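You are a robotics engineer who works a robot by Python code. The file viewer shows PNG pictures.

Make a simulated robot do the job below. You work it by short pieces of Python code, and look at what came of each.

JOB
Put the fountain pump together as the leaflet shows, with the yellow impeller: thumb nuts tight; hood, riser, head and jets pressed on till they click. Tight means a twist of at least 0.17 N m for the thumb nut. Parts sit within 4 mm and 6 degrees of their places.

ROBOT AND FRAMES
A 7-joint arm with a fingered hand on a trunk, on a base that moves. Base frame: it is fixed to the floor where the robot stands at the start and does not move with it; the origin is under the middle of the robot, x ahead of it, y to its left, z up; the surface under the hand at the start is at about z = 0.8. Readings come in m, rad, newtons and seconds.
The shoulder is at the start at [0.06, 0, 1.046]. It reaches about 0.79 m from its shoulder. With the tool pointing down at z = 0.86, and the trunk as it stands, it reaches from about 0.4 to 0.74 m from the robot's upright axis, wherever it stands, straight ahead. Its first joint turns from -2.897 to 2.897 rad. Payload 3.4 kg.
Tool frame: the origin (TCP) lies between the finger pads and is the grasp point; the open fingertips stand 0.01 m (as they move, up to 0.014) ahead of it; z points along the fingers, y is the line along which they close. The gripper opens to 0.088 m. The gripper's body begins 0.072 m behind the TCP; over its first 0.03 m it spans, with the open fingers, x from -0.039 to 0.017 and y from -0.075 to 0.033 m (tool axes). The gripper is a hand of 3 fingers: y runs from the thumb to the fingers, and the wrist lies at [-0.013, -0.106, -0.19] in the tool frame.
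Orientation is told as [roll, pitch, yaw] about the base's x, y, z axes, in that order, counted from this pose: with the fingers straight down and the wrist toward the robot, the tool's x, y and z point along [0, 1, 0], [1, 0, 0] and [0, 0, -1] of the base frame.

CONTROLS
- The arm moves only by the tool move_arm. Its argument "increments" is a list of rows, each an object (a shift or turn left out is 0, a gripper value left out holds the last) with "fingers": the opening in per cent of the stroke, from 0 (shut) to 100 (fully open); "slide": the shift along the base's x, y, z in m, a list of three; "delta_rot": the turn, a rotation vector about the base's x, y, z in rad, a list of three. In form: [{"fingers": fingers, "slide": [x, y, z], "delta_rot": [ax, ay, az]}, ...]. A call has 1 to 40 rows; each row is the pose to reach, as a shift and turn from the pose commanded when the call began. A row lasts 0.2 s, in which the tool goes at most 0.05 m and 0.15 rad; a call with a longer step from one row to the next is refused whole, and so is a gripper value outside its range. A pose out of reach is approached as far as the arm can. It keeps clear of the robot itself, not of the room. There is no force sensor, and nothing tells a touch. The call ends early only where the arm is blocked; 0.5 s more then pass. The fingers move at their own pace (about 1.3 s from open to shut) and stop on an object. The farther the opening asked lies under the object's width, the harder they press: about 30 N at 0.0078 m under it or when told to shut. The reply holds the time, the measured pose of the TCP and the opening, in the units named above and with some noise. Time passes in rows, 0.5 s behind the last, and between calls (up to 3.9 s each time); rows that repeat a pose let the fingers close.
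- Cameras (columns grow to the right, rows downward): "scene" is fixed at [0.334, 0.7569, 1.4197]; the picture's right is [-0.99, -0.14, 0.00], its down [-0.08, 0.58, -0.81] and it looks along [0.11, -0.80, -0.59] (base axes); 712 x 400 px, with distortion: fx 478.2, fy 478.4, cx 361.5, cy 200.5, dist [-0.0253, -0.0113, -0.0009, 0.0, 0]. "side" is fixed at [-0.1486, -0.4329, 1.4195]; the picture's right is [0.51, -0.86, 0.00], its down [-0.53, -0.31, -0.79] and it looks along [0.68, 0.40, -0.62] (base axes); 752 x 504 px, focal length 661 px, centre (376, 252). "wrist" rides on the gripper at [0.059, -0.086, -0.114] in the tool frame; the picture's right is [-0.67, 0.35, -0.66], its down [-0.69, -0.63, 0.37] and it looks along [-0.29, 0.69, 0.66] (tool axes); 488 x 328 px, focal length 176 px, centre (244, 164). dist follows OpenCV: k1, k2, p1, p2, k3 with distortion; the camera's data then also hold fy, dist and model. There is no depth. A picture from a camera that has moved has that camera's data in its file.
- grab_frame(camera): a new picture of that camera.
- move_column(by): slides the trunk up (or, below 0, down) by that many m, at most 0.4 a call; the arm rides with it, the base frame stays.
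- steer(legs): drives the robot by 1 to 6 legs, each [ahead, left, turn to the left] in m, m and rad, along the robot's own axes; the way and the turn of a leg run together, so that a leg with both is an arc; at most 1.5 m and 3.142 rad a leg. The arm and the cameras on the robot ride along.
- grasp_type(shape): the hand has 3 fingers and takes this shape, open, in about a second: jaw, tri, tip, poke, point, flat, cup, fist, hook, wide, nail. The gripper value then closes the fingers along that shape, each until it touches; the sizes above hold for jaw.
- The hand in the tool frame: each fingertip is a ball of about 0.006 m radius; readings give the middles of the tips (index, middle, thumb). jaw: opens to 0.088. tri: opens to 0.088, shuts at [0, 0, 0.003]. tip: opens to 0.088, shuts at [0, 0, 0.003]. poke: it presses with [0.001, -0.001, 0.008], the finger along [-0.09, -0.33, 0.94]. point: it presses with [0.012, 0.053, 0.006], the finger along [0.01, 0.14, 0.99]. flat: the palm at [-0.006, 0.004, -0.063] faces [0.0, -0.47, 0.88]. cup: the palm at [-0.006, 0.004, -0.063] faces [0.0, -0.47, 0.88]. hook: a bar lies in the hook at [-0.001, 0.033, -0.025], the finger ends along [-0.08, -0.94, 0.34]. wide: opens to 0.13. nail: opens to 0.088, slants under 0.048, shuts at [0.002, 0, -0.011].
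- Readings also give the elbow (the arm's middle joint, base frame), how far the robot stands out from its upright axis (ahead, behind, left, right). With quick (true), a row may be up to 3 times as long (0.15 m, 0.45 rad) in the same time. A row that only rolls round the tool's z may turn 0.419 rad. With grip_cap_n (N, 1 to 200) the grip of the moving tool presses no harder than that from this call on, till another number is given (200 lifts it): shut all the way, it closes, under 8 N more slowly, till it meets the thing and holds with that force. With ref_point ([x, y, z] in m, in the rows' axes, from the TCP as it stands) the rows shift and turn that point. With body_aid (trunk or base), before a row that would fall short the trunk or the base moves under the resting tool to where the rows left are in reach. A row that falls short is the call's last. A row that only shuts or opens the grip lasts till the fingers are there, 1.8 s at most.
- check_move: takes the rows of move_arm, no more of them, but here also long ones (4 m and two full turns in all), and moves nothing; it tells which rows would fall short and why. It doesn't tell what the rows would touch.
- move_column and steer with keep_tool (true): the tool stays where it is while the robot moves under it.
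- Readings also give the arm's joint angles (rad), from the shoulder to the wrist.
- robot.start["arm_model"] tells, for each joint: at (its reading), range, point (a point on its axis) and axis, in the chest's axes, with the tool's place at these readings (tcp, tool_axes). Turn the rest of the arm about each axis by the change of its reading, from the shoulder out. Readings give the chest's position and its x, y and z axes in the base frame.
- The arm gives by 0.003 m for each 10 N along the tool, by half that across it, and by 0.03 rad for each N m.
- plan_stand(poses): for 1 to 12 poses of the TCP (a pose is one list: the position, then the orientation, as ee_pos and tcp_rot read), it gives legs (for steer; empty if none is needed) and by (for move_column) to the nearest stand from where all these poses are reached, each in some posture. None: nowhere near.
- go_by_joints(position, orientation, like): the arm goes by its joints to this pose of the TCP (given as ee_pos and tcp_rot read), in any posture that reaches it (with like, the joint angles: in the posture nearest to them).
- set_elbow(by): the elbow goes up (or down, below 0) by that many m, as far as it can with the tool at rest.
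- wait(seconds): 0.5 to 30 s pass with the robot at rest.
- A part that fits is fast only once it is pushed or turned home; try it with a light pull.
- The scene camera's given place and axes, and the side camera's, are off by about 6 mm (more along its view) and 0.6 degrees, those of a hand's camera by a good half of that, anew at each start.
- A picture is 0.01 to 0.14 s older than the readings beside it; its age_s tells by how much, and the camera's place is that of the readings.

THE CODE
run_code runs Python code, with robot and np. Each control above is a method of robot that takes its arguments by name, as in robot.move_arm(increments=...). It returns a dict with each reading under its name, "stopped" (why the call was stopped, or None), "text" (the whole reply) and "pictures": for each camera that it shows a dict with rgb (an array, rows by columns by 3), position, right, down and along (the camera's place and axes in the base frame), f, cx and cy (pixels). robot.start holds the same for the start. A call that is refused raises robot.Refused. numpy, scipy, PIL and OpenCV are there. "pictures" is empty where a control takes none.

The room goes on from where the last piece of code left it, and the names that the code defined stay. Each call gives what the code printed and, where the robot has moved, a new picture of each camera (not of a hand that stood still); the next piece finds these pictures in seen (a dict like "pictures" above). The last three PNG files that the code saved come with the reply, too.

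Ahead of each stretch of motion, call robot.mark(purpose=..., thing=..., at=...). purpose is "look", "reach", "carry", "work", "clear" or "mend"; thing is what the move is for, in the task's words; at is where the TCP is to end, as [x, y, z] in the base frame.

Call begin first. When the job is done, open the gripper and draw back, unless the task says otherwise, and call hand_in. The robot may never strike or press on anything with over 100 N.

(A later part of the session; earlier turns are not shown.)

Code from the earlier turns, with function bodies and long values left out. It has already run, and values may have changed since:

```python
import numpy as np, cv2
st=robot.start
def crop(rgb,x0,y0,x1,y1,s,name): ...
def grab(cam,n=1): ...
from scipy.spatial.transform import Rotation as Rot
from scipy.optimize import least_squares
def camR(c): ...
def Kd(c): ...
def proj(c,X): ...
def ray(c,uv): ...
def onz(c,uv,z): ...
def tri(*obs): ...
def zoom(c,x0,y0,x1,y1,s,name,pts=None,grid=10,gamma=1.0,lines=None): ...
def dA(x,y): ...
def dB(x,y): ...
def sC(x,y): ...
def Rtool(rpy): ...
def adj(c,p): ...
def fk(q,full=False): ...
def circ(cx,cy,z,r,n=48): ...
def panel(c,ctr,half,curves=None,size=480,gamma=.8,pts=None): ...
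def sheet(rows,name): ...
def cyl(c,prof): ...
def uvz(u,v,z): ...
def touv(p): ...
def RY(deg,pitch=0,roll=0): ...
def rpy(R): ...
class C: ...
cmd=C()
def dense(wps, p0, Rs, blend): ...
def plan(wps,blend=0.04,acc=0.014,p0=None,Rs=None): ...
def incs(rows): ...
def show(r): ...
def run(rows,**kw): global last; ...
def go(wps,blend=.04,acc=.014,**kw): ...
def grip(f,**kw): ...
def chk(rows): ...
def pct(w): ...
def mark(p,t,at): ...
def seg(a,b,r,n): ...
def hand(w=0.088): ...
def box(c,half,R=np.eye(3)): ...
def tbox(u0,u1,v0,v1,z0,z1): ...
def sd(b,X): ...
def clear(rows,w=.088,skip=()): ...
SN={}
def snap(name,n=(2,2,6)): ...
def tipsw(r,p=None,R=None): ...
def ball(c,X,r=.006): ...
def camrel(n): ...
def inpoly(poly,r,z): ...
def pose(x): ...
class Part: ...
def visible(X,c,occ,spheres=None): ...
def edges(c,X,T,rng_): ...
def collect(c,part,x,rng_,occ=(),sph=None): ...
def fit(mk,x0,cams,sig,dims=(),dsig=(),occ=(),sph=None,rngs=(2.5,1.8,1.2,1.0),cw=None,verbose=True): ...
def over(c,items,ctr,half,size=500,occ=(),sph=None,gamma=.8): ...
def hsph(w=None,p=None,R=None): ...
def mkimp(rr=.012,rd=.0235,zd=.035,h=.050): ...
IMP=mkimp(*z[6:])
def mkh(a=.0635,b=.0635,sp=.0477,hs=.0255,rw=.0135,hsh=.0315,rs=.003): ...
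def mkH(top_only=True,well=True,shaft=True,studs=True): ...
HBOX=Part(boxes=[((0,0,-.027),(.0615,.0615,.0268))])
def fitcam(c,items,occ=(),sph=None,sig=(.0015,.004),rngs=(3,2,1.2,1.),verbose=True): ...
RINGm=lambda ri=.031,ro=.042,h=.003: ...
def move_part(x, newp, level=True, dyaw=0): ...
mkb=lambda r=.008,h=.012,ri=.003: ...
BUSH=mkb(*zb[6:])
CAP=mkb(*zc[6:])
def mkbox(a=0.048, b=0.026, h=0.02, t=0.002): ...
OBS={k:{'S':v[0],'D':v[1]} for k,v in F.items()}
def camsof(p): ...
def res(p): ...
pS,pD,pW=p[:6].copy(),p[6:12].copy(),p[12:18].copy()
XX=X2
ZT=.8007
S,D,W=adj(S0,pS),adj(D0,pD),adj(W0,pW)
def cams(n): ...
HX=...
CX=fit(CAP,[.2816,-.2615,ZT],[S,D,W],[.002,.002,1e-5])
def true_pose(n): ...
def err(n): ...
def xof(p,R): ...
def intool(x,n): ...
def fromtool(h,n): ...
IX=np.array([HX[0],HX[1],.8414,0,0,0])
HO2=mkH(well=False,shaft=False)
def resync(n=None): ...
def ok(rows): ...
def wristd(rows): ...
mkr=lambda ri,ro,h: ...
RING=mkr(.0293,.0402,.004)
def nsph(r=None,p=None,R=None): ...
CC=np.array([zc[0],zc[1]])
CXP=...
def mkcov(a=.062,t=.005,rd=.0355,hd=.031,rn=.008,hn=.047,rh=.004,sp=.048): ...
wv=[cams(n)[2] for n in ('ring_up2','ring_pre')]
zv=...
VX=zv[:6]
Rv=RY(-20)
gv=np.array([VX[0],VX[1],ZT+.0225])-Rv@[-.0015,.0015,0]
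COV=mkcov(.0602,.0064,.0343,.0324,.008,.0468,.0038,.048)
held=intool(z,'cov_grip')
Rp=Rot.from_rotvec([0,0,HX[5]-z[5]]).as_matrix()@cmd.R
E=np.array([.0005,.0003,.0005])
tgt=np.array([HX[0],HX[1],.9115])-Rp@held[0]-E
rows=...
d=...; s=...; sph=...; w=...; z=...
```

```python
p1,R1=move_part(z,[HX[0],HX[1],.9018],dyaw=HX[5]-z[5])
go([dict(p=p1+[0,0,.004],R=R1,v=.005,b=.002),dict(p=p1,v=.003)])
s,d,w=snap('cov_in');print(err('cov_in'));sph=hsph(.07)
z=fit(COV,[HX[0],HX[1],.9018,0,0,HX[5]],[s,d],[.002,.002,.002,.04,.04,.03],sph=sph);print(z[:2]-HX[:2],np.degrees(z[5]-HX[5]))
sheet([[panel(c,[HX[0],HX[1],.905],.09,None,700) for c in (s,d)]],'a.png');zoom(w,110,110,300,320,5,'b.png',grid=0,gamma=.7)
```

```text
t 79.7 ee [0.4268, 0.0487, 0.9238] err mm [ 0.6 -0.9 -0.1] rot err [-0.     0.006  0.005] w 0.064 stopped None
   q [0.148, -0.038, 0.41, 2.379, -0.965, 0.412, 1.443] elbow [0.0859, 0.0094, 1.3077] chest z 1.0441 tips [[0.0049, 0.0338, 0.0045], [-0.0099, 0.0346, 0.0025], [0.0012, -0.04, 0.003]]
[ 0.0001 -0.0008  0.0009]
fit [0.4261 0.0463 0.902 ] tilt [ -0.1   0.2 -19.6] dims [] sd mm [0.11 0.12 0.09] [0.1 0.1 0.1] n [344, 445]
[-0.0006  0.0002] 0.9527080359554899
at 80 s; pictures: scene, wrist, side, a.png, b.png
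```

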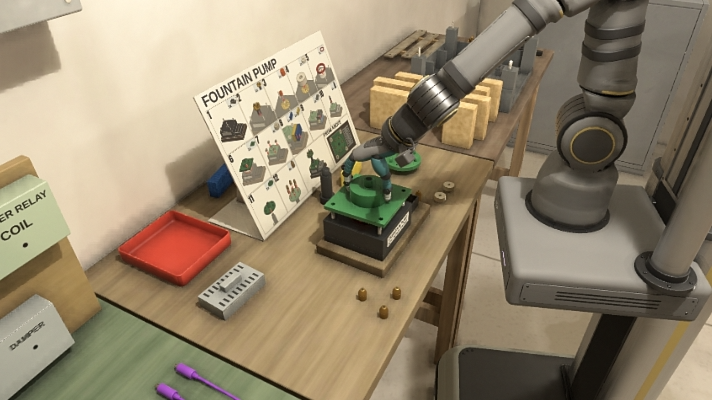

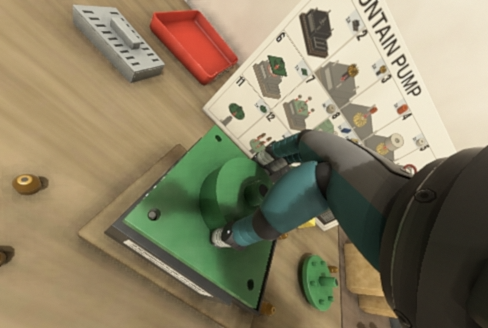

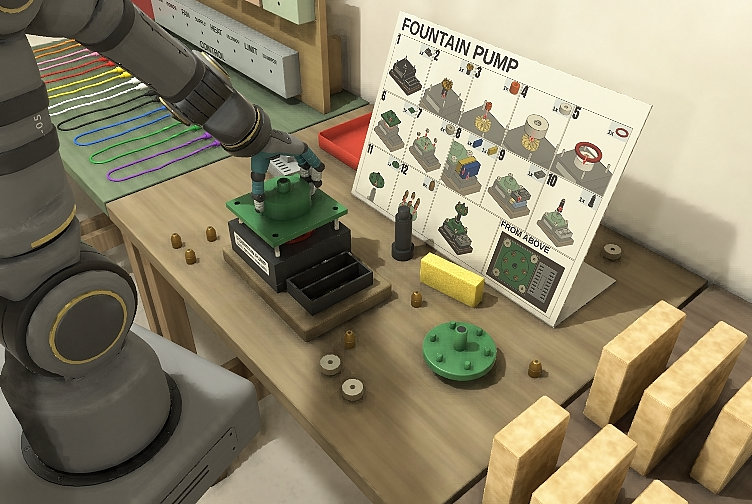

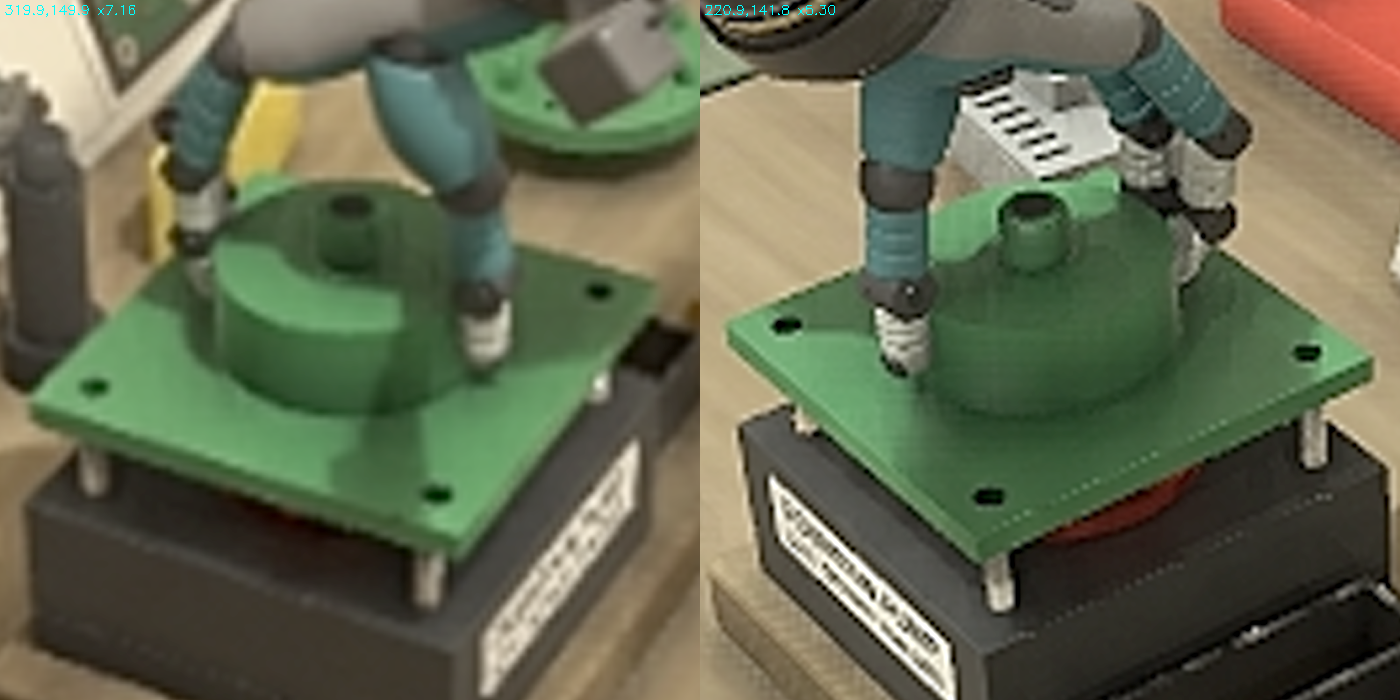

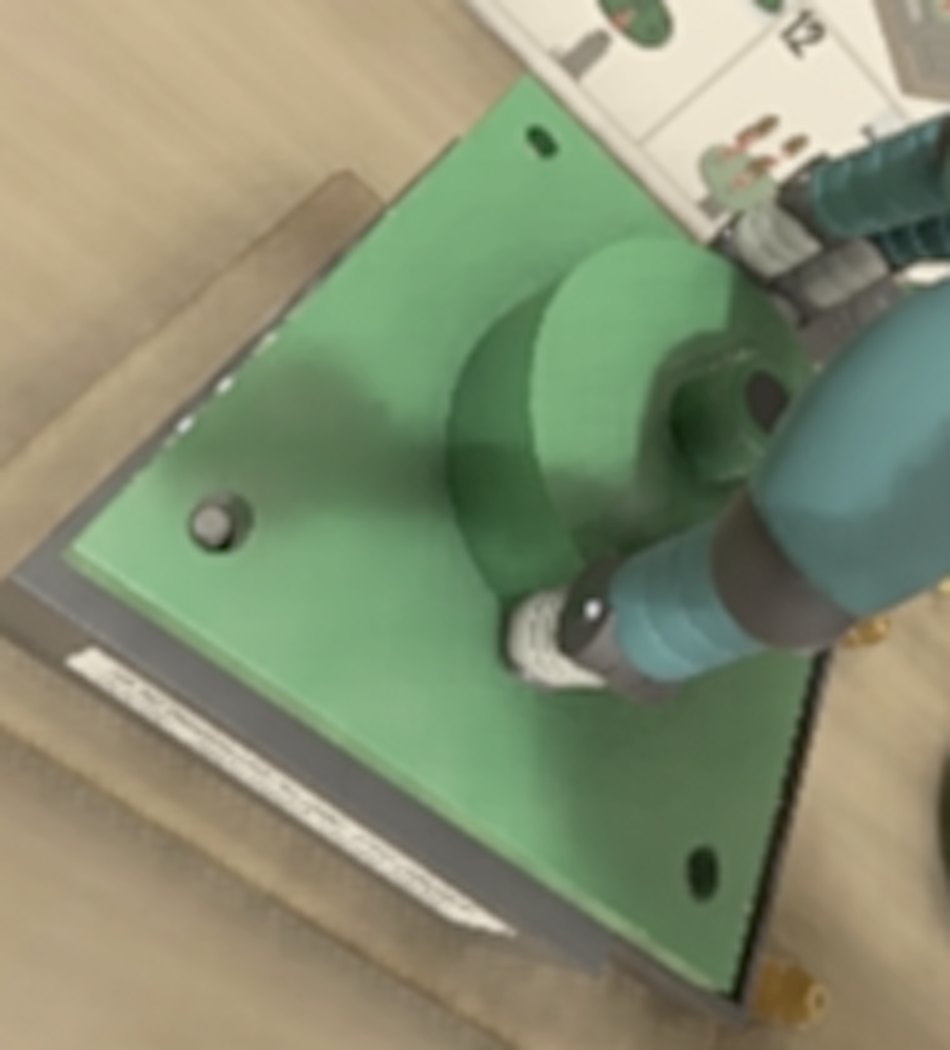

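```python
p1,R1=move_part(z,[HX[0],HX[1],.9015],dyaw=np.radians(-.65))
run([(p1,R1,None),(p1-[0,0,.002],R1,None),(p1-[0,0,.0045],R1,None),(p1-[0,0,.007],R1,None)])
s,d,w=snap('cov_in2');print(err('cov_in2'));sph=hsph(.07)
z=fit(COV,[HX[0],HX[1],.896,0,0,HX[5]],[s,d],[.002,.002,.004,.04,.04,.03],sph=sph,rngs=(3,2,1.2,1));print(z[:2]-HX[:2],np.degrees(z[5]-HX[5]))
sheet([[over(c,[(COV,z)],[HX[0],HX[1],.905],.09,700,sph=sph) for c in (s,d)]],'a.png')
```

```text
t 81.5 ee [0.4262, 0.0484, 0.9162] err mm [-0.5 -1.  -0.2] rot err [-0.002  0.001  0.008] w 0.064 stopped None
   q [0.15, -0.012, 0.417, 2.389, -1.072, 0.405, 1.56] elbow [0.0912, 0.0092, 1.3035] chest z 1.0441 tips [[0.0049, 0.0338, 0.0045], [-0.0099, 0.0346, 0.0025], [0.0012, -0.04, 0.003]]
[ 0.0001 -0.0007 -0.0007]
fit [0.427  0.0467 0.8938] tilt [ -0.1  -0.3 -20.1] dims [] sd mm [0.11 0.12 0.09] [0.1 0.1 0.1] n [348, 449]
[0.0003 0.0005] 0.46015662568713883
at 81 s; pictures: scene, wrist, side, a.png
```

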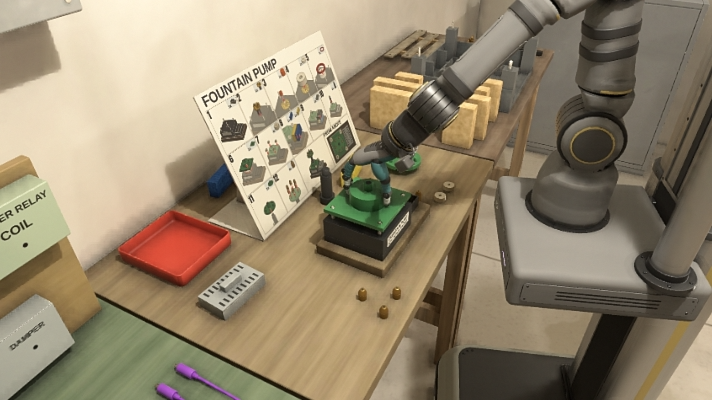

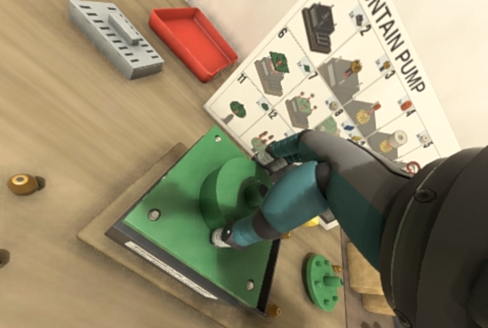

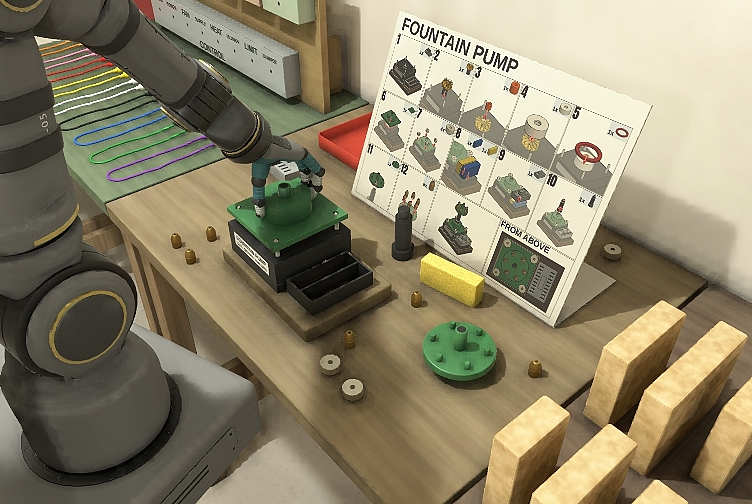

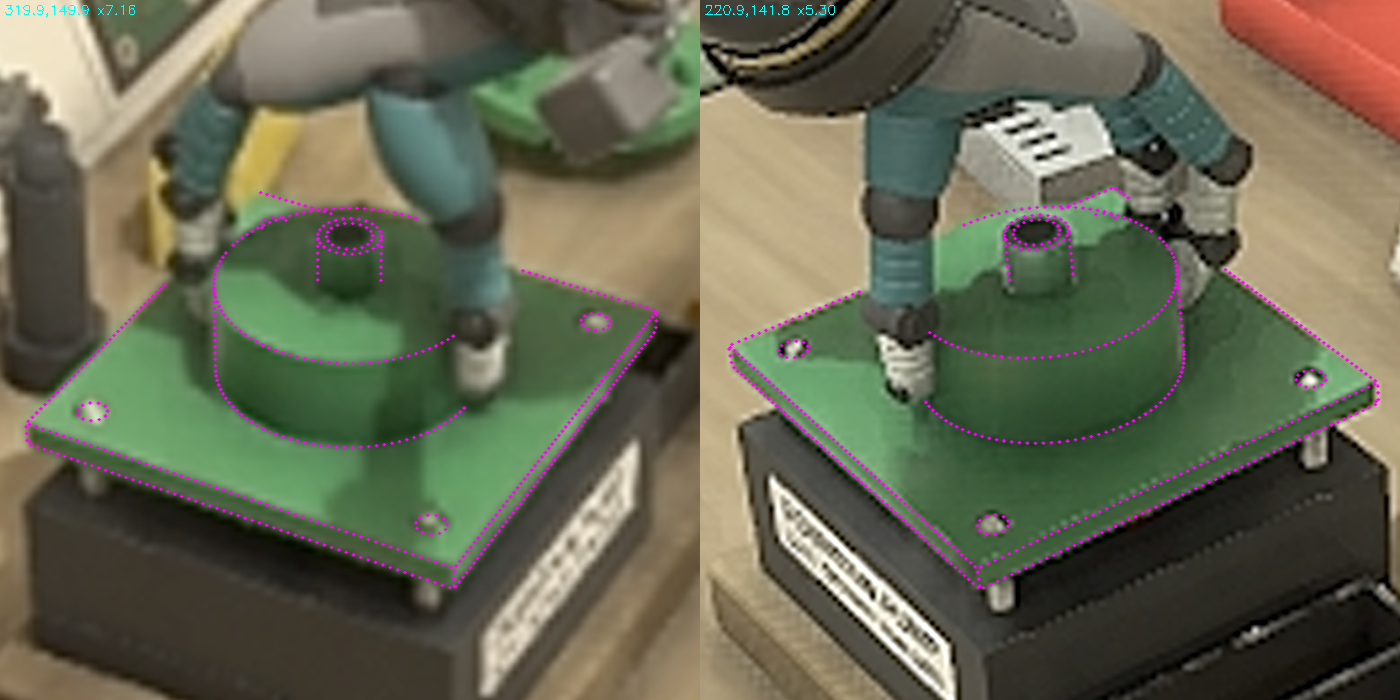

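```python
go([dict(p=cmd.p-[0,0,z[2]-.8775],v=.005)])
s,d,w=snap('cov_dn');print(err('cov_dn'));sph=hsph(.07)
VXP=fit(COV,[HX[0],HX[1],.8785,0,0,HX[5]],[s,d],[.002,.002,.003,.04,.04,.03],sph=sph)
def mknut(r=.013,h=.013,h0=.004,ri=.0028,rc=.008): return Part([(0,0,[(ri,0),(rc,0),(rc,h0),(r,h0),(r,h),(ri,h)],[3,4,5],[3])])
wv=[cams(n)[2] for n in ('bush_pre','cap_pre','cap_grip')]
zn=fit(mknut,[.291,-.1113,ZT],[S,D]+wv,[.002,.002,1e-5],dims=[.013,.013,.004,.0028],dsig=[.001]*4)
zn2=fit(mknut,[.2717,-.1556,ZT],[S,D]+wv[1:],[.002,.002,1e-5],dims=[.013,.013,.004,.0028],dsig=[.001]*4)
sheet([[over(c,[(mknut(*zn[6:]),zn[:6])],zn[:3]+[0,0,.007],.022,360,gamma=.7) for c in [D]+wv],[panel(c,zn[:3]+[0,0,.007],.022,None,360,gamma=.7) for c in [D]+wv]],'a.png')
```

```text
t 82.8 ee [0.4268, 0.0483, 0.9034] err mm [ 0.1 -1.1  3.4] rot err [-0.002 -0.003  0.004] w 0.0629 stopped None
   q [0.145, 0.035, 0.417, 2.4, -1.216, 0.398, 1.709] elbow [0.1016, 0.0078, 1.3026] chest z 1.0429 tips [[0.0051, 0.0338, 0.0029], [-0.0093, 0.0337, 0.0049], [0.0003, -0.0406, 0.0029]]
[-0.0004 -0.0018  0.0026]
fit [0.4264 0.046  0.881 ] tilt [ -0.    0.3 -19.4] dims [] sd mm [0.12 0.14 0.09] [0.1 0.1 0.1] n [320, 443]
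fit [ 0.2905 -0.1114  0.8007] tilt [-0. -0. -0.] dims [0.0122 0.0135 0.0039 0.0031] sd mm [0.05 0.06 0.01] [0. 0. 0.] n [39, 76, 102, 45, 78]
fit [ 0.2718 -0.1552  0.8007] tilt [-0. -0. -0.] dims [0.0125 0.0132 0.0033 0.003 ] sd mm [0.22 0.14 0.01] [0. 0. 0.] n [34, 81, 62, 98]
at 83 s; pictures: scene, wrist, side, a.png
```

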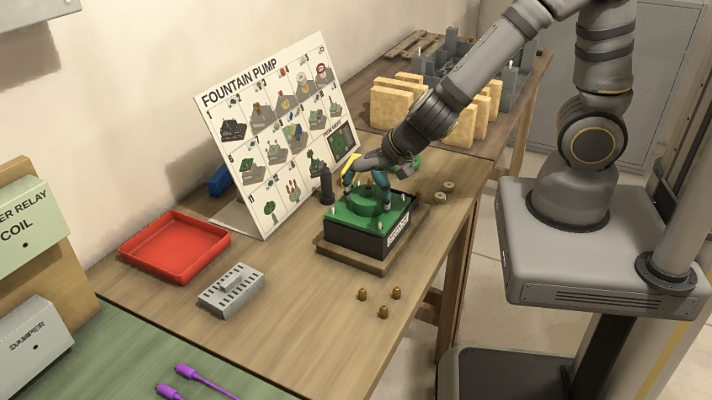

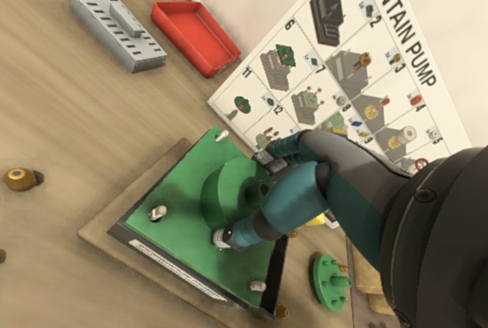

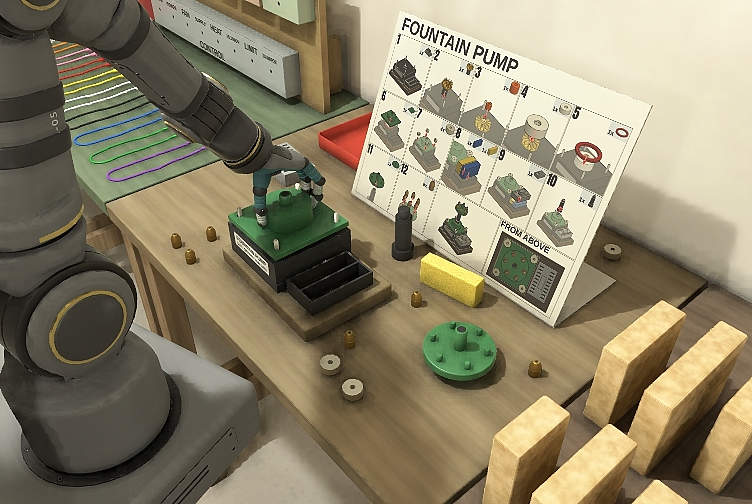

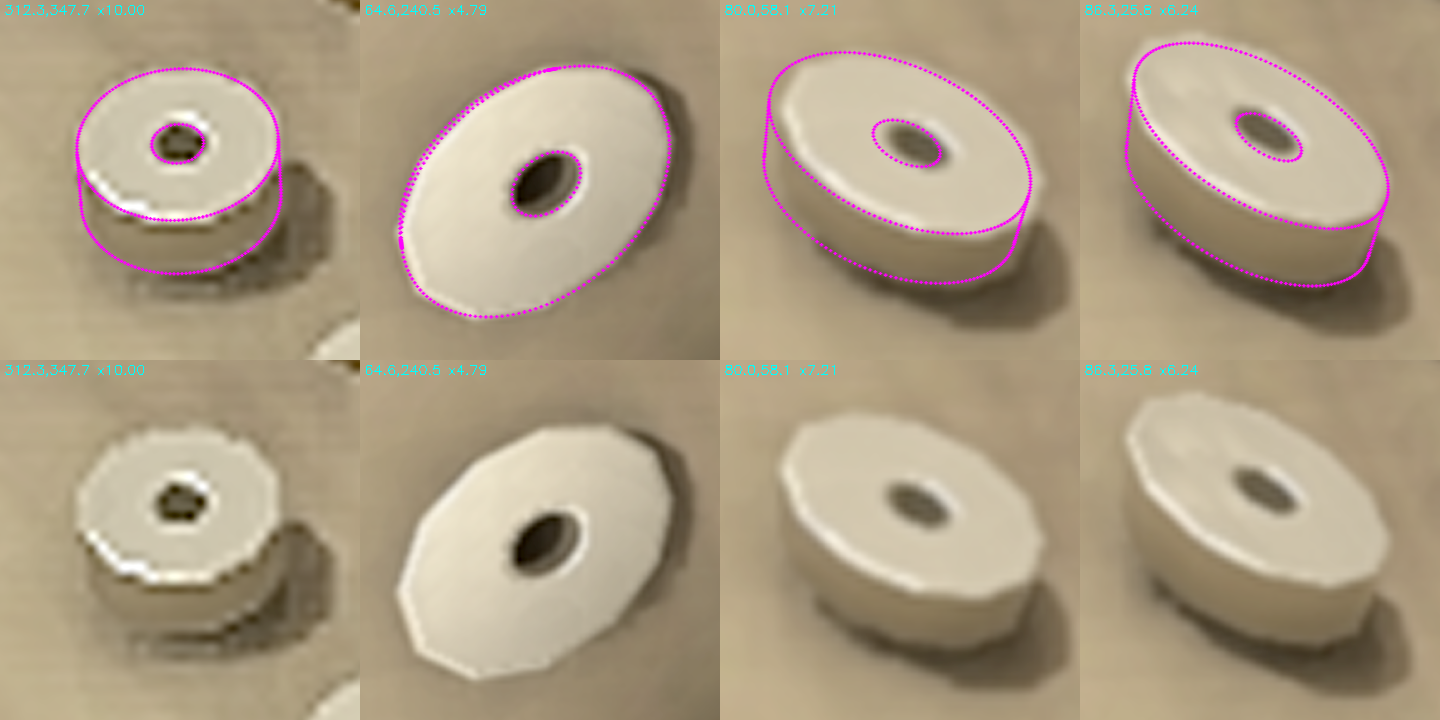

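```python
NUT=mknut(.0124,.0133,.0038,.003); N1=zn[:6].copy(); N2=zn2[:6].copy()
mark('clear','green cover',cmd.p+[0,0,.05])
run([(cmd.p+[0,0,.002],cmd.R,None)]); grip(pct(.082))
Rn=RY(68); gn=np.array([N1[0],N1[1],ZT+.0118])-Rn@[-.0018,.001,0]
rows=plan([dict(p=cmd.p+[0,0,.055],v=.025,b=.02),dict(p=[.395,-.075,.955],R=RY(30),f=pct(.04),b=.06),dict(p=gn+[.01,-.005,.075],R=Rn,b=.03),dict(p=gn+[0,0,.025],v=.02)])
print(len(rows),wristd(rows),clear(rows[3:]+[(gn,Rn,None)],.04))
if ok(rows+[(gn,Rn,None)]):
    mark('reach','thumb nut',gn); run(rows)
    s,d,w=snap('n1_pre');print(err('n1_pre'))
    VXP=fit(COV,VXP,[s,d],[.002,.002,.003,.04,.04,.03],sph=hsph(.04))
    sheet([[over(c,[(COV,VXP),(HO2,HX)],[HX[0],HX[1],.885],.09,700,occ=[(HBOX,HX)]) for c in (s,d)]],'a.png')
    zoom(w,0,0,488,328,3,'b.png',grid=20,gamma=.7)
```

```text
t 83.3 ee [0.4268, 0.0482, 0.9037] err mm [ 0.1 -1.2  1.7] rot err [-0.001 -0.001  0.004] w 0.0628 stopped None
   q [0.145, 0.033, 0.417, 2.4, -1.206, 0.398, 1.696] elbow [0.098, 0.0071, 1.3049] chest z 1.0426 tips [[0.0051, 0.0338, 0.0029], [-0.0093, 0.0337, 0.0049], [0.0003, -0.0406, 0.0029]]
t 84.6 ee [0.426, 0.0477, 0.9012] err mm [-0.7 -1.7 -0.8] rot err [-0.002 -0.     0.008] w 0.0796 stopped None
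   q [0.145, 0.035, 0.415, 2.403, -1.222, 0.396, 1.712] elbow [0.1012, 0.0072, 1.3058] chest z 1.0427 tips [[0.0061, 0.0473, 0.003], [-0.0092, 0.0464, 0.0026], [0.0003, -0.0486, 0.0021]]
18 (np.float64(0.268), np.float64(0.305)) {'studs': (np.float64(0.041), 0)}
t 88.7 ee [0.2891, -0.1126, 0.8382] err mm [ 0.7 -1.   0.7] rot err [-0.007 -0.001  0.008] w 0.0403 stopped None
   q [-1.276, -0.651, -2.035, 2.318, 0.019, 0.771, -1.983] elbow [0.0366, -0.1745, 1.2423] chest z 1.0432 tips [[0.0051, 0.0258, 0.0031], [-0.0084, 0.0269, 0.0024], [-0.0004, -0.0273, 0.0022]]
[ 0.0012 -0.0007  0.0002]
fit [0.4265 0.0454 0.8809] tilt [ -0.2   0.3 -19.5] dims [] sd mm [0.13 0.25 0.14] [0.2 0.2 0.2] n [387, 128]
at 89 s; pictures: scene, wrist, side, a.png, b.png
```

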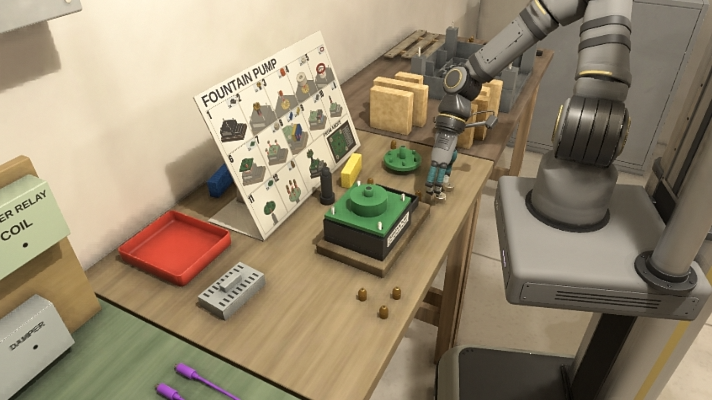

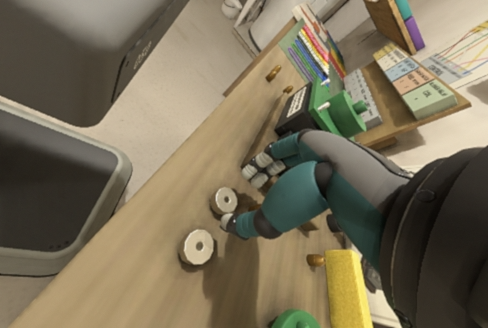

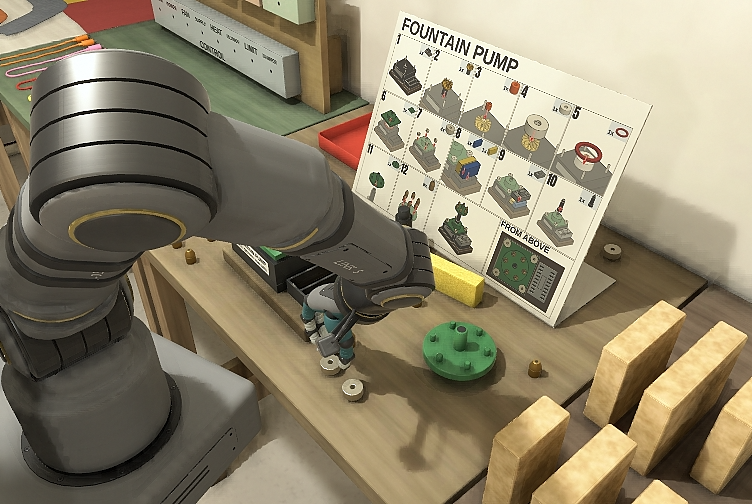

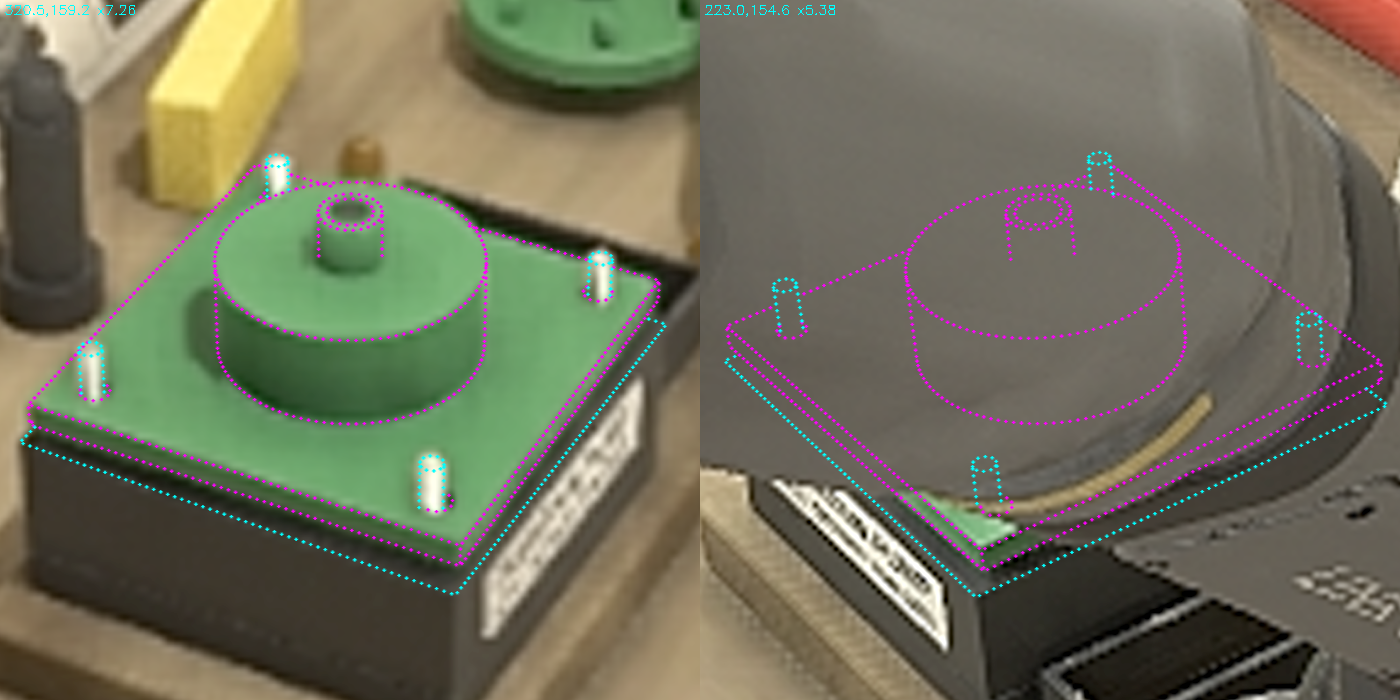

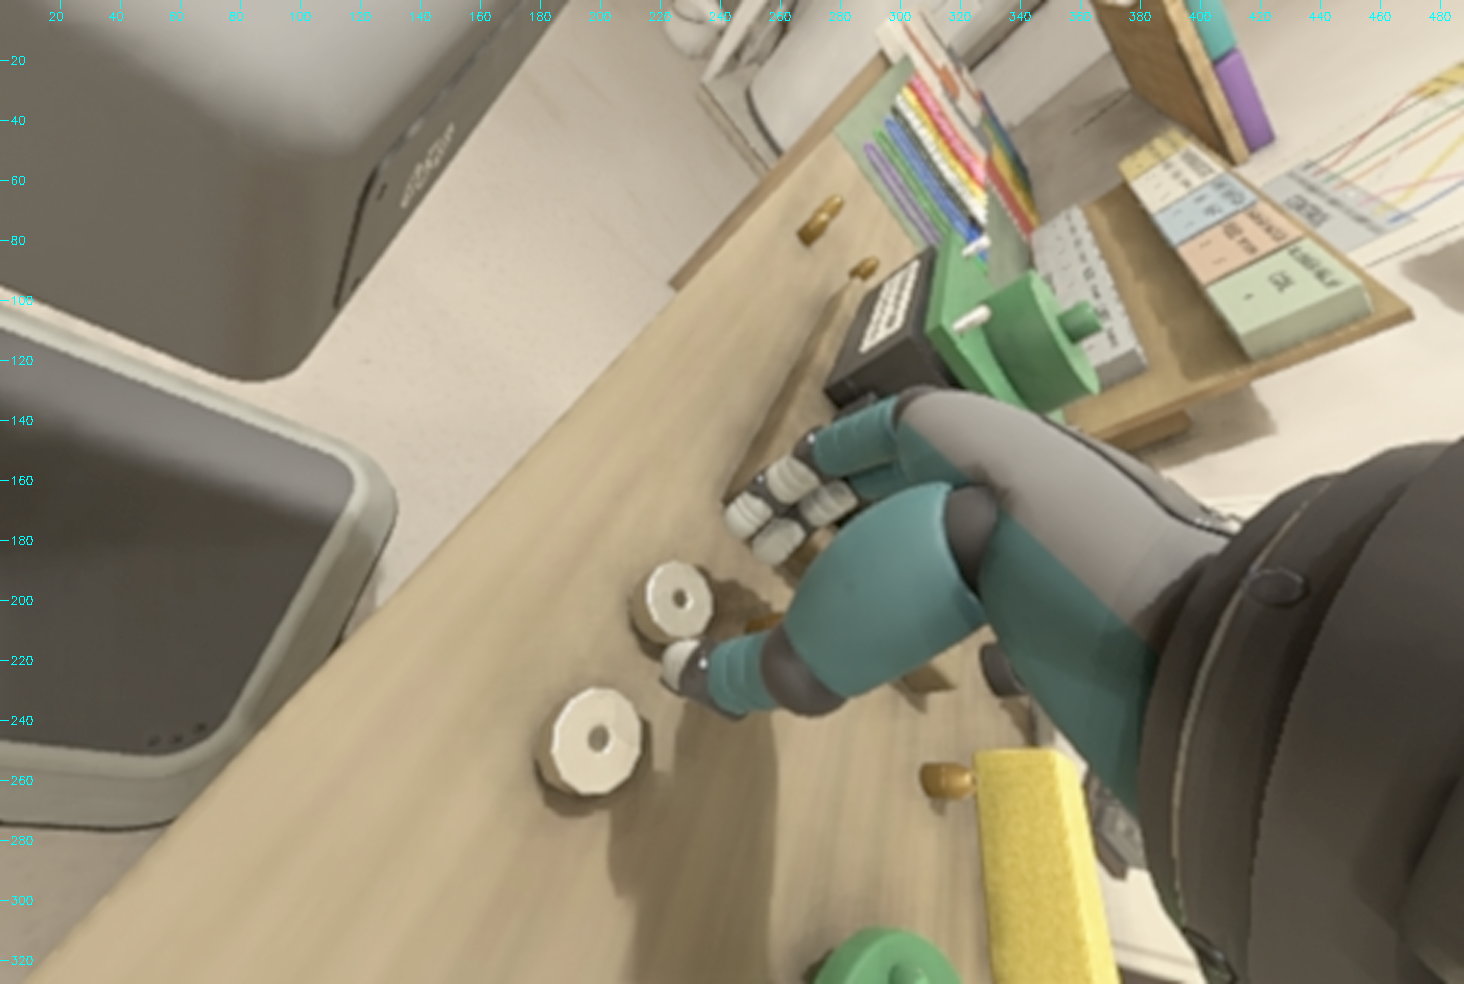

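```python
Rn=RY(100); E=err('n1_pre'); gn=np.array([N1[0],N1[1],ZT+.0115])-Rn@[-.0018,.001,0]-E
rows=plan([dict(p=gn+[0,0,.016],R=Rn,v=.04,b=.006),dict(p=gn,v=.006)])
if ok(rows):
    run(rows); s,d,w=snap('n1_dn');print(err('n1_dn'))
    z=fit(NUT,N1,[w],[.002,.002,1e-5],sph=hsph(.044));print(intool(z,'n1_dn')[0])
    grip(0,grip_cap_n=10)
    s,d,w=snap('n1_grip');sph=hsph(.028)
    z=fit(NUT,N1,[s,d,w],[.002,.002,.0005,.02,.02],sph=sph);held=intool(z,'n1_grip');print(held[0])
    sheet([[over(c,[(NUT,z)],z[:3]+[0,0,.01],.035,480,sph=sph) for c in (s,d,w)]],'a.png')
```

```text
t 91.3 ee [0.2873, -0.1127, 0.8116] err mm [-0.4 -0.7 -0.4] rot err [-0.002 -0.006  0.006] w 0.0403 stopped None
   q [-1.555, -0.812, -2.164, 2.135, -0.246, 1.014, -2.183] elbow [0.087, -0.2022, 1.2118] chest z 1.0442 tips [[0.0051, 0.0258, 0.0031], [-0.0084, 0.0269, 0.0024], [-0.0004, -0.0273, 0.0022]]
[ 0.0003 -0.0003 -0.0004]
fit [ 0.289  -0.1118  0.8007] tilt [-0. -0. -0.] dims [] sd mm [0.21 0.37 0.01] [0. 0. 0.] n [25]
[-0.0011  0.0003  0.011 ]
t 93.1 ee [0.2872, -0.1126, 0.8115] err mm [-0.5 -0.6 -0.5] rot err [-0.002 -0.006  0.006] w 0.0192 stopped None
   q [-1.553, -0.812, -2.164, 2.136, -0.246, 1.014, -2.183] elbow [0.087, -0.2022, 1.2118] chest z 1.0442 tips [[0.0055, 0.0153, 0.0031], [-0.0097, 0.0135, 0.0034], [0.001, -0.0158, 0.0023]]
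fit [ 0.2904 -0.1129  0.8006] tilt [ 0.1 -0.4 -0. ] dims [] sd mm [0.36 0.38 0.41] [1. 1. 0.] n [3, 52, 17]
[-0.0023 -0.0012  0.011 ]
at 93 s; pictures: scene, wrist, side, a.png
```

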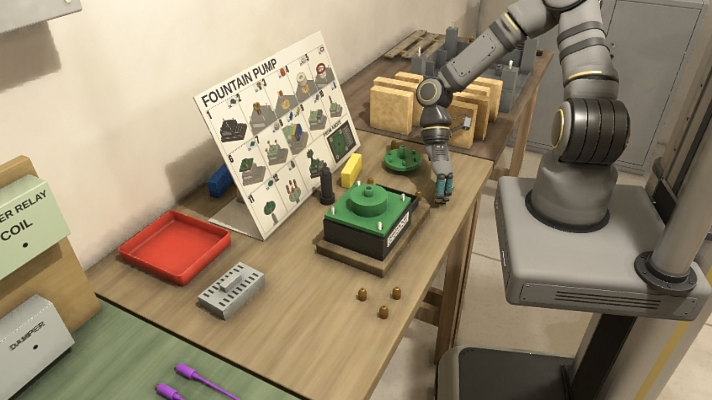

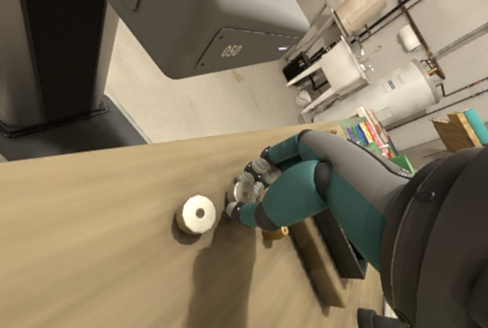

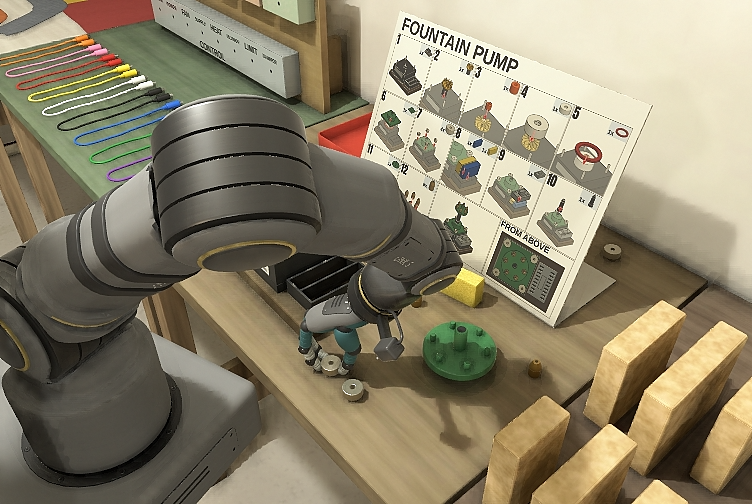

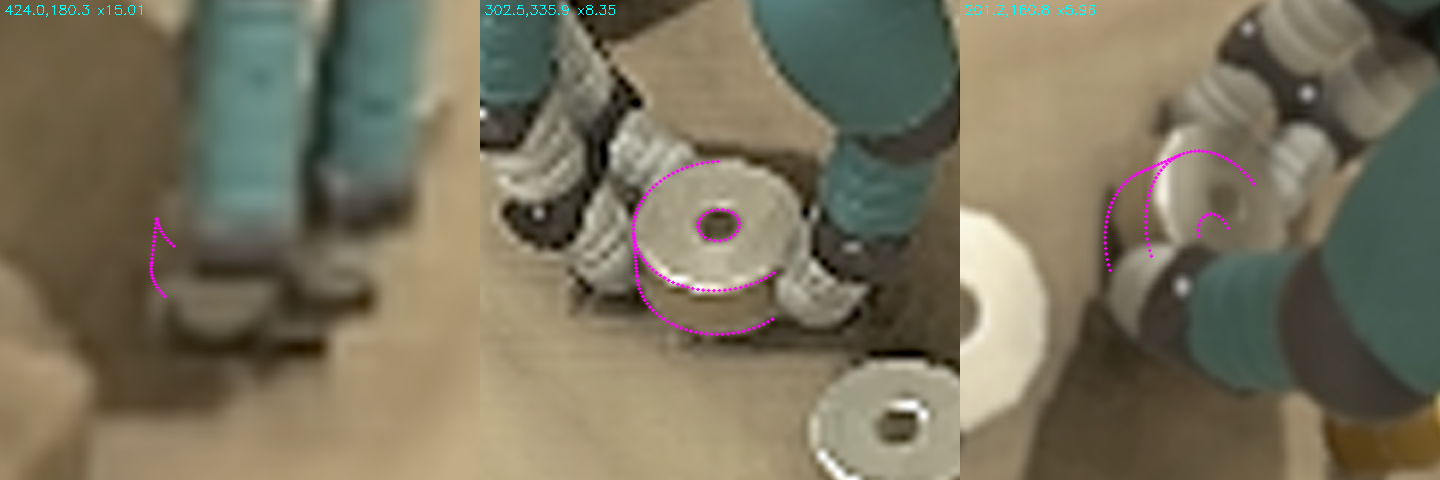

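```python
X,e=tri((d,(331.0,363.0)),(w,(245.4,194.2)));print(X,e)
z=fit(NUT,np.r_[X-[0,0,.0133],0,0,0],[d,w],[.002,.002,.002,.06,.06],sph=hsph(.034));held=intool(z,'n1_grip');print(held[0])
sheet([[over(c,[(NUT,z)],z[:3]+[0,0,.01],.03,600,sph=sph) for c in (d,w)]],'a.png')
```

```text
[ 0.2828 -0.1184  0.8251] [array([-0.1, -0.7]), array([-1.,  0.])]
fit [ 0.2825 -0.1178  0.8118] tilt [-1.8  4.5  0. ] dims [] sd mm [0.36 0.49 0.5 ] [1.  1.4 0. ] n [58, 51]
[ 0.0063 -0.0046 -0.0002]
at 93 s; pictures: a.png
```

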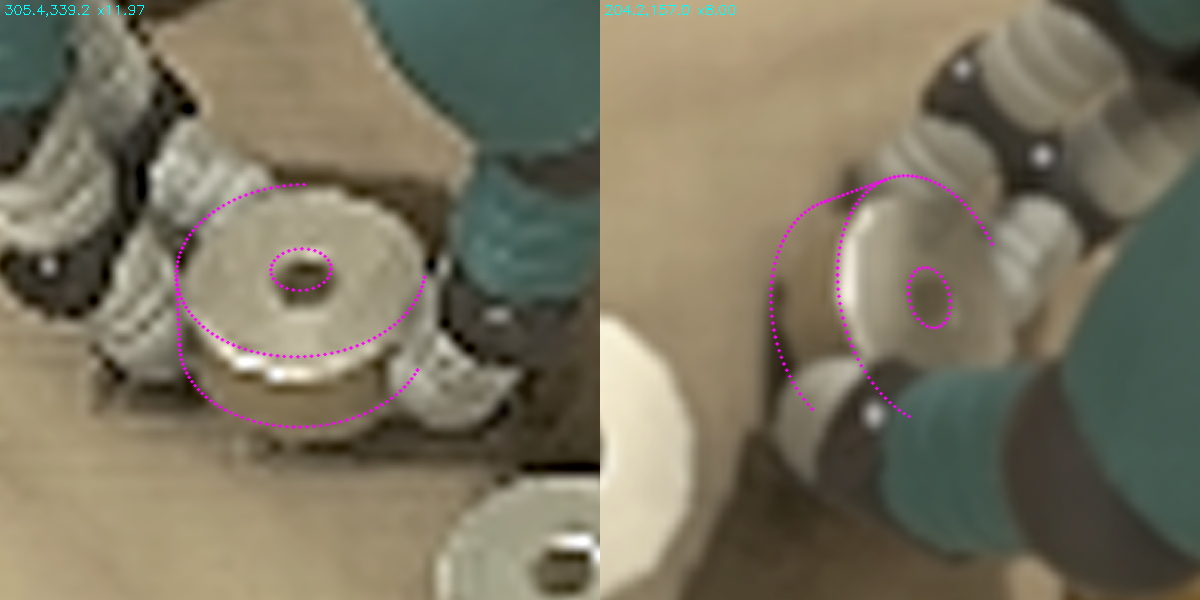

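```python
rw=[]
for n in ('n1_pre','n1_dn','n1_grip'):
    c=cams(n)[2]; rw.append([over(c,[(NUT,N1),(NUT,N2)],(N1[:3]+N2[:3])/2+[0,0,.01],.05,480)][0])
sheet([rw],'a.png')
c=cams('n1_pre')[2]; zoom(c,240,50,380,290,5,'b.png',pts=proj(c,np.array(list(XX.values()))),gamma=.7)
```

```text
at 93 s; pictures: a.png, b.png
```

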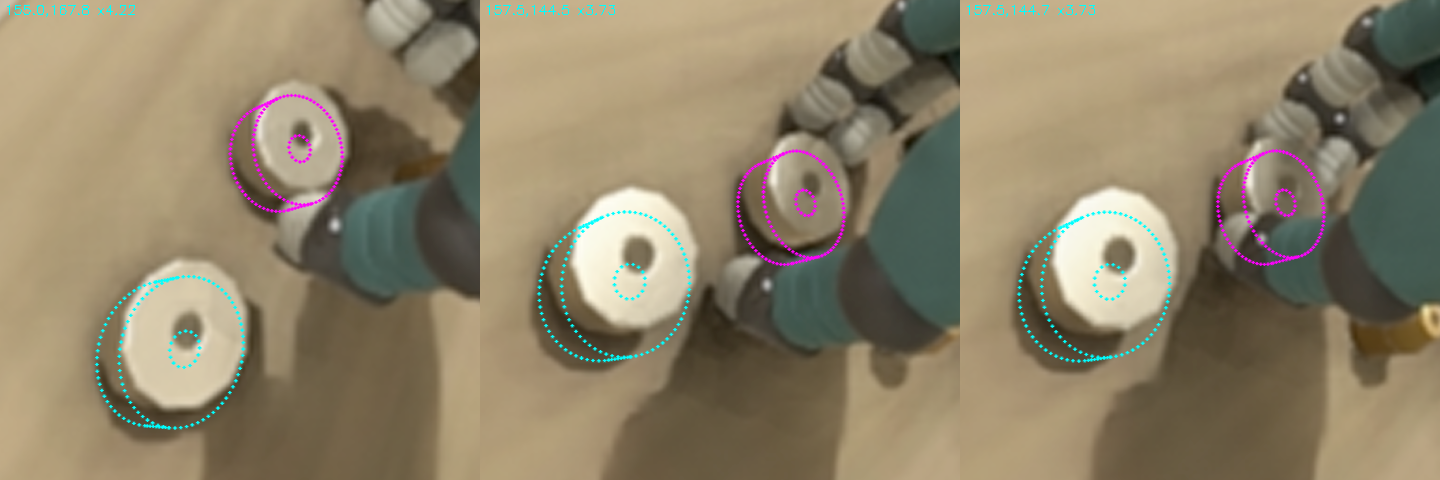

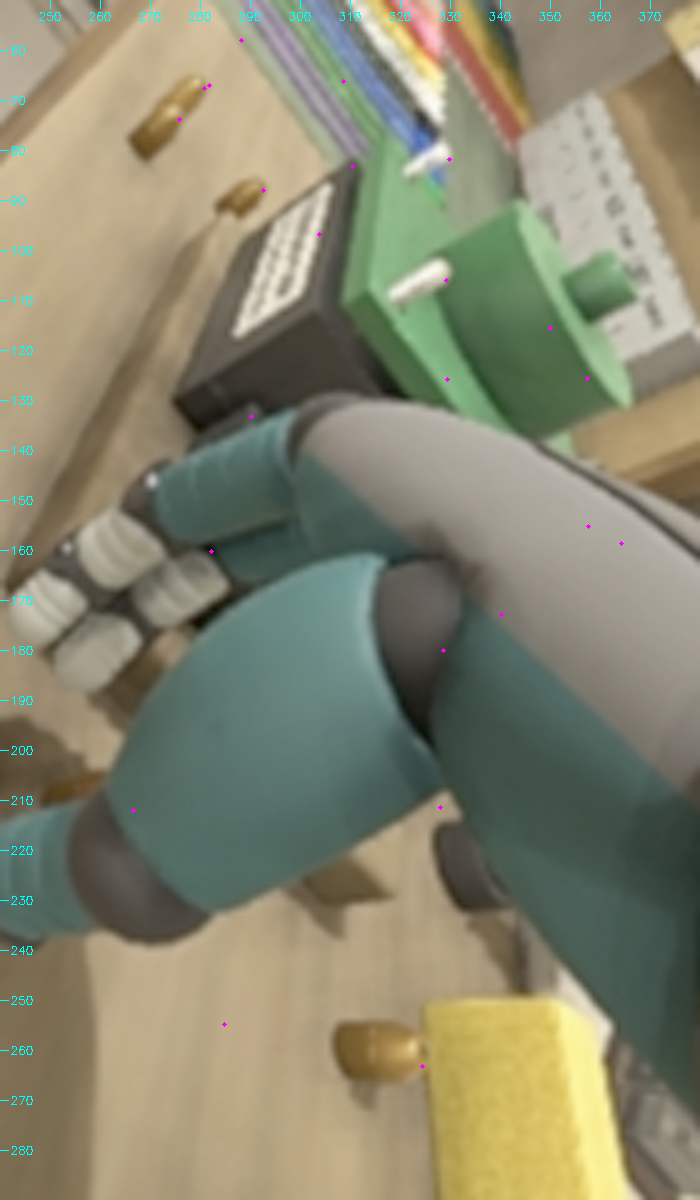

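```python
def unpanel(c,ctr,half,size,xy):
    uv=proj(c,ctr)[0]; dd=(np.array(ctr)-c['position'])@camR(c)[2]; h=half*c['f']/dd; return uv-h+np.array(xy)*2*h/size
ctr=(N1[:3]+N2[:3])/2+[0,0,.01]
OBS['nut1']['n1_pre']=unpanel(cams('n1_pre')[2],ctr,.05,480,(302,133));OBS['nut2']['n1_pre']=unpanel(cams('n1_pre')[2],ctr,.05,480,(188,330))
OBS['nut1']['n1_dn']=unpanel(cams('n1_dn')[2],ctr,.05,480,(329,183));OBS['nut2']['n1_dn']=unpanel(cams('n1_dn')[2],ctr,.05,480,(159,255))
OBS['nut2']['n1_grip']=unpanel(cams('n1_grip')[2],ctr,.05,480,(159,255))
for k,v in dict(stud_FR_top=(328.8,103.6),stud_FL_top=(329,80),jetE=(324.8,260),jetA=(292.4,86.6),jetC=(280,65.8)).items(): OBS[k]['n1_pre']=v
# edge-derived sightings for more views
def sight(n,key,part,x,loc,sph=None,occ=()):
    c=cams(n)[2]; z=fit(part,x,[c],[.003,.003,1e-5],sph=sph,occ=occ,verbose=False); p_,R_=pose(z); OBS[key][n]=proj(c,p_+R_@loc)[0]
for n in ('cap_pre','cap_grip'):
    sight(n,'nut1',NUT,N1,[0,0,.0133]);sight(n,'nut2',NUT,N2,[0,0,.0133])
sight('cap_pre','cap',CAP,CX,[0,0,.0215],hsph(.075,SN['cap_pre']['p'],SN['cap_pre']['R']))
c=cams('cov_pre')[2]; c2=fitcam(c,[(COV,VX)],sph=hsph(.088,SN['cov_pre']['p'],SN['cov_pre']['R']))
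for k in ('cover_h1','cover_h2','cover_h3','cover_top'): OBS[k]['cov_pre']=proj(c2,XX[k])[0]
c=cams('imp_dn')[2]; c2=fitcam(c,[(HO2,HX)],occ=[(HBOX,HX),(IMP,IX)],sph=hsph(.045,SN['imp_dn']['p'],SN['imp_dn']['R']))
for k,(i,j) in dict(stud_FL_top=(-1,1),stud_FR_top=(-1,-1),stud_BL_top=(1,1)).items(): OBS[k]['imp_dn']=proj(c2,HX[:3]+pose(HX)[1]@[i*.048,j*.048,.0254])[0]
sn=['start','imp_pre','imp_over','bush_pre','n1_pre','n1_dn','n1_grip','cap_pre','cap_grip','cov_pre','imp_dn']; names=list(OBS); n0=19+6*len(sn)
tips=np.array([.4075,-.2875,1.0623])+np.array(st['fingertips'])@RY(0).T-[.0015,0,0]
o=least_squares(res,np.r_[pS,pD,pW,np.zeros(n0-18),np.array([XX[k] for k in names]).ravel()],x_scale=.01,loss='soft_l1')
p=o.x;print(p[:18].reshape(3,6),p[18],(p[19:n0].reshape(-1,6)*1e3).round(1),np.sqrt(np.mean(o.fun**2)))
X2=dict(zip(names,p[n0:].reshape(-1,3)))
for k in names: print(k,X2[k],((X2[k]-XX[k])*1e3).round(1))
```

```text
cam [ 0.5  0.4  0.9 -0.3 -2.2 -3.2] n 467 med px 0.25
cam [-0.4  1.2  1.2 -5.5  1.4 -3.8] n 338 med px 0.18
[[ 0.0036 -0.0032 -0.0033  0.0003  0.0094  0.0003]
 [ 0.0027  0.0008 -0.0071  0.0076  0.0041  0.002 ]
 [-0.0029 -0.0003 -0.004   0.0003  0.0041 -0.0006]] 6.932317943311688e-05 [[ 0.   0.  -0.2  0.4  0.5  0.4]
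 [-0.1 -0.1  0.  -0.1  0.1 -0. ]
 [ 0.  -0.2 -0.3 -0.9 -0.4  1.1]
 [ 0.2 -0.1  0.1  0.1 -0.2 -0.5]
 [-0.1  0.   0.1  0.   0.2 -0.7]
 [ 0.   0.2 -0.1  0.3 -0.1 -0. ]
 [-0.1  0.1 -0.1  0.2  0.1  0. ]
 [-0.3 -0.  -0.5 -0.2  0.8 -0. ]
 [ 0.3 -0.1  0.4  0.2 -0.6 -0.1]
 [ 0.1  0.  -0.   0.1 -0.2  0. ]
 [-0.1  0.   1.1 -0.1  0.3  0. ]] 0.4938014325109832
stud_FL_top [0.3967 0.11   0.901 ] [-2.6  2.5  0.3]
stud_FR_top [0.3628 0.0204 0.9016] [-2.8  1.8  0.8]
stud_BL_top [0.4867 0.0763 0.9004] [-2.3  2.1  0.8]
stud_BR_top [ 0.4527 -0.0132  0.9   ] [-2.3  1.7  0.3]
shaft_top [0.4245 0.048  0.9069] [-2.4  2.1  0.6]
well [0.4243 0.0487 0.8754] [-2.5  2.1  0.5]
hous_FL [0.3884 0.1279 0.874 ] [-2.7  2.3  0.6]
cover_h1 [0.491  0.2515 0.8076] [-2.4  2.8  0.3]
cover_h2 [0.4002 0.2842 0.8079] [-2.9  2.8  0.4]
cover_h3 [0.4331 0.3747 0.8077] [-2.9  3.2  0.4]
cover_top [0.4623 0.313  0.8482] [-2.6  3.1  0.5]
imp_top [0.6391 0.1152 0.8514] [-2.1  2.3  0.2]
bush [ 0.3776 -0.1436  0.8123] [-2.7  1.3  0.2]
cap [ 0.2789 -0.2604  0.8228] [-2.7  1.1  0.3]
nut1 [ 0.2878 -0.1101  0.8149] [-3.2  1.4  0.5]
nut2 [ 0.2689 -0.1544  0.8151] [-2.8  1.2  0.3]
jetA [0.4148 0.1958 0.8226] [-2.7  2.6  0.5]
jetB [0.3573 0.1839 0.8225] [-2.9  2.5  0.5]
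jetC [0.3747 0.2293 0.8226] [-3.2  2.8  0.5]
jetD [ 0.3352 -0.1076  0.8228] [-2.9  1.4  0.4]
jetE [ 0.446  -0.1452  0.8227] [-2.4  1.2  0.6]
jetF [ 0.4098 -0.3266  0.8223] [-2.5  0.8  0.4]
head_top [ 0.3812 -0.2383  0.8563] [-2.6  1.   0.4]
leaf_BL [0.6281 0.0765 0.8047] [-1.8  2.2 -0.2]
leaf_BR [ 0.4956 -0.3235  0.8046] [-2.2  0.8 -0.1]
rimFR [ 0.3336 -0.0521  0.8478] [-3.   1.5  0.6]
rimBR [ 0.4269 -0.0868  0.8475] [-2.8  1.4  0.6]
rimFL [0.354  0.0035 0.8478] [-2.9  1.7  0.6]
rimBL [ 0.4476 -0.0318  0.8478] [-2.7  1.5  0.6]
at 93 s; pictures: none, as the robot has not moved
```

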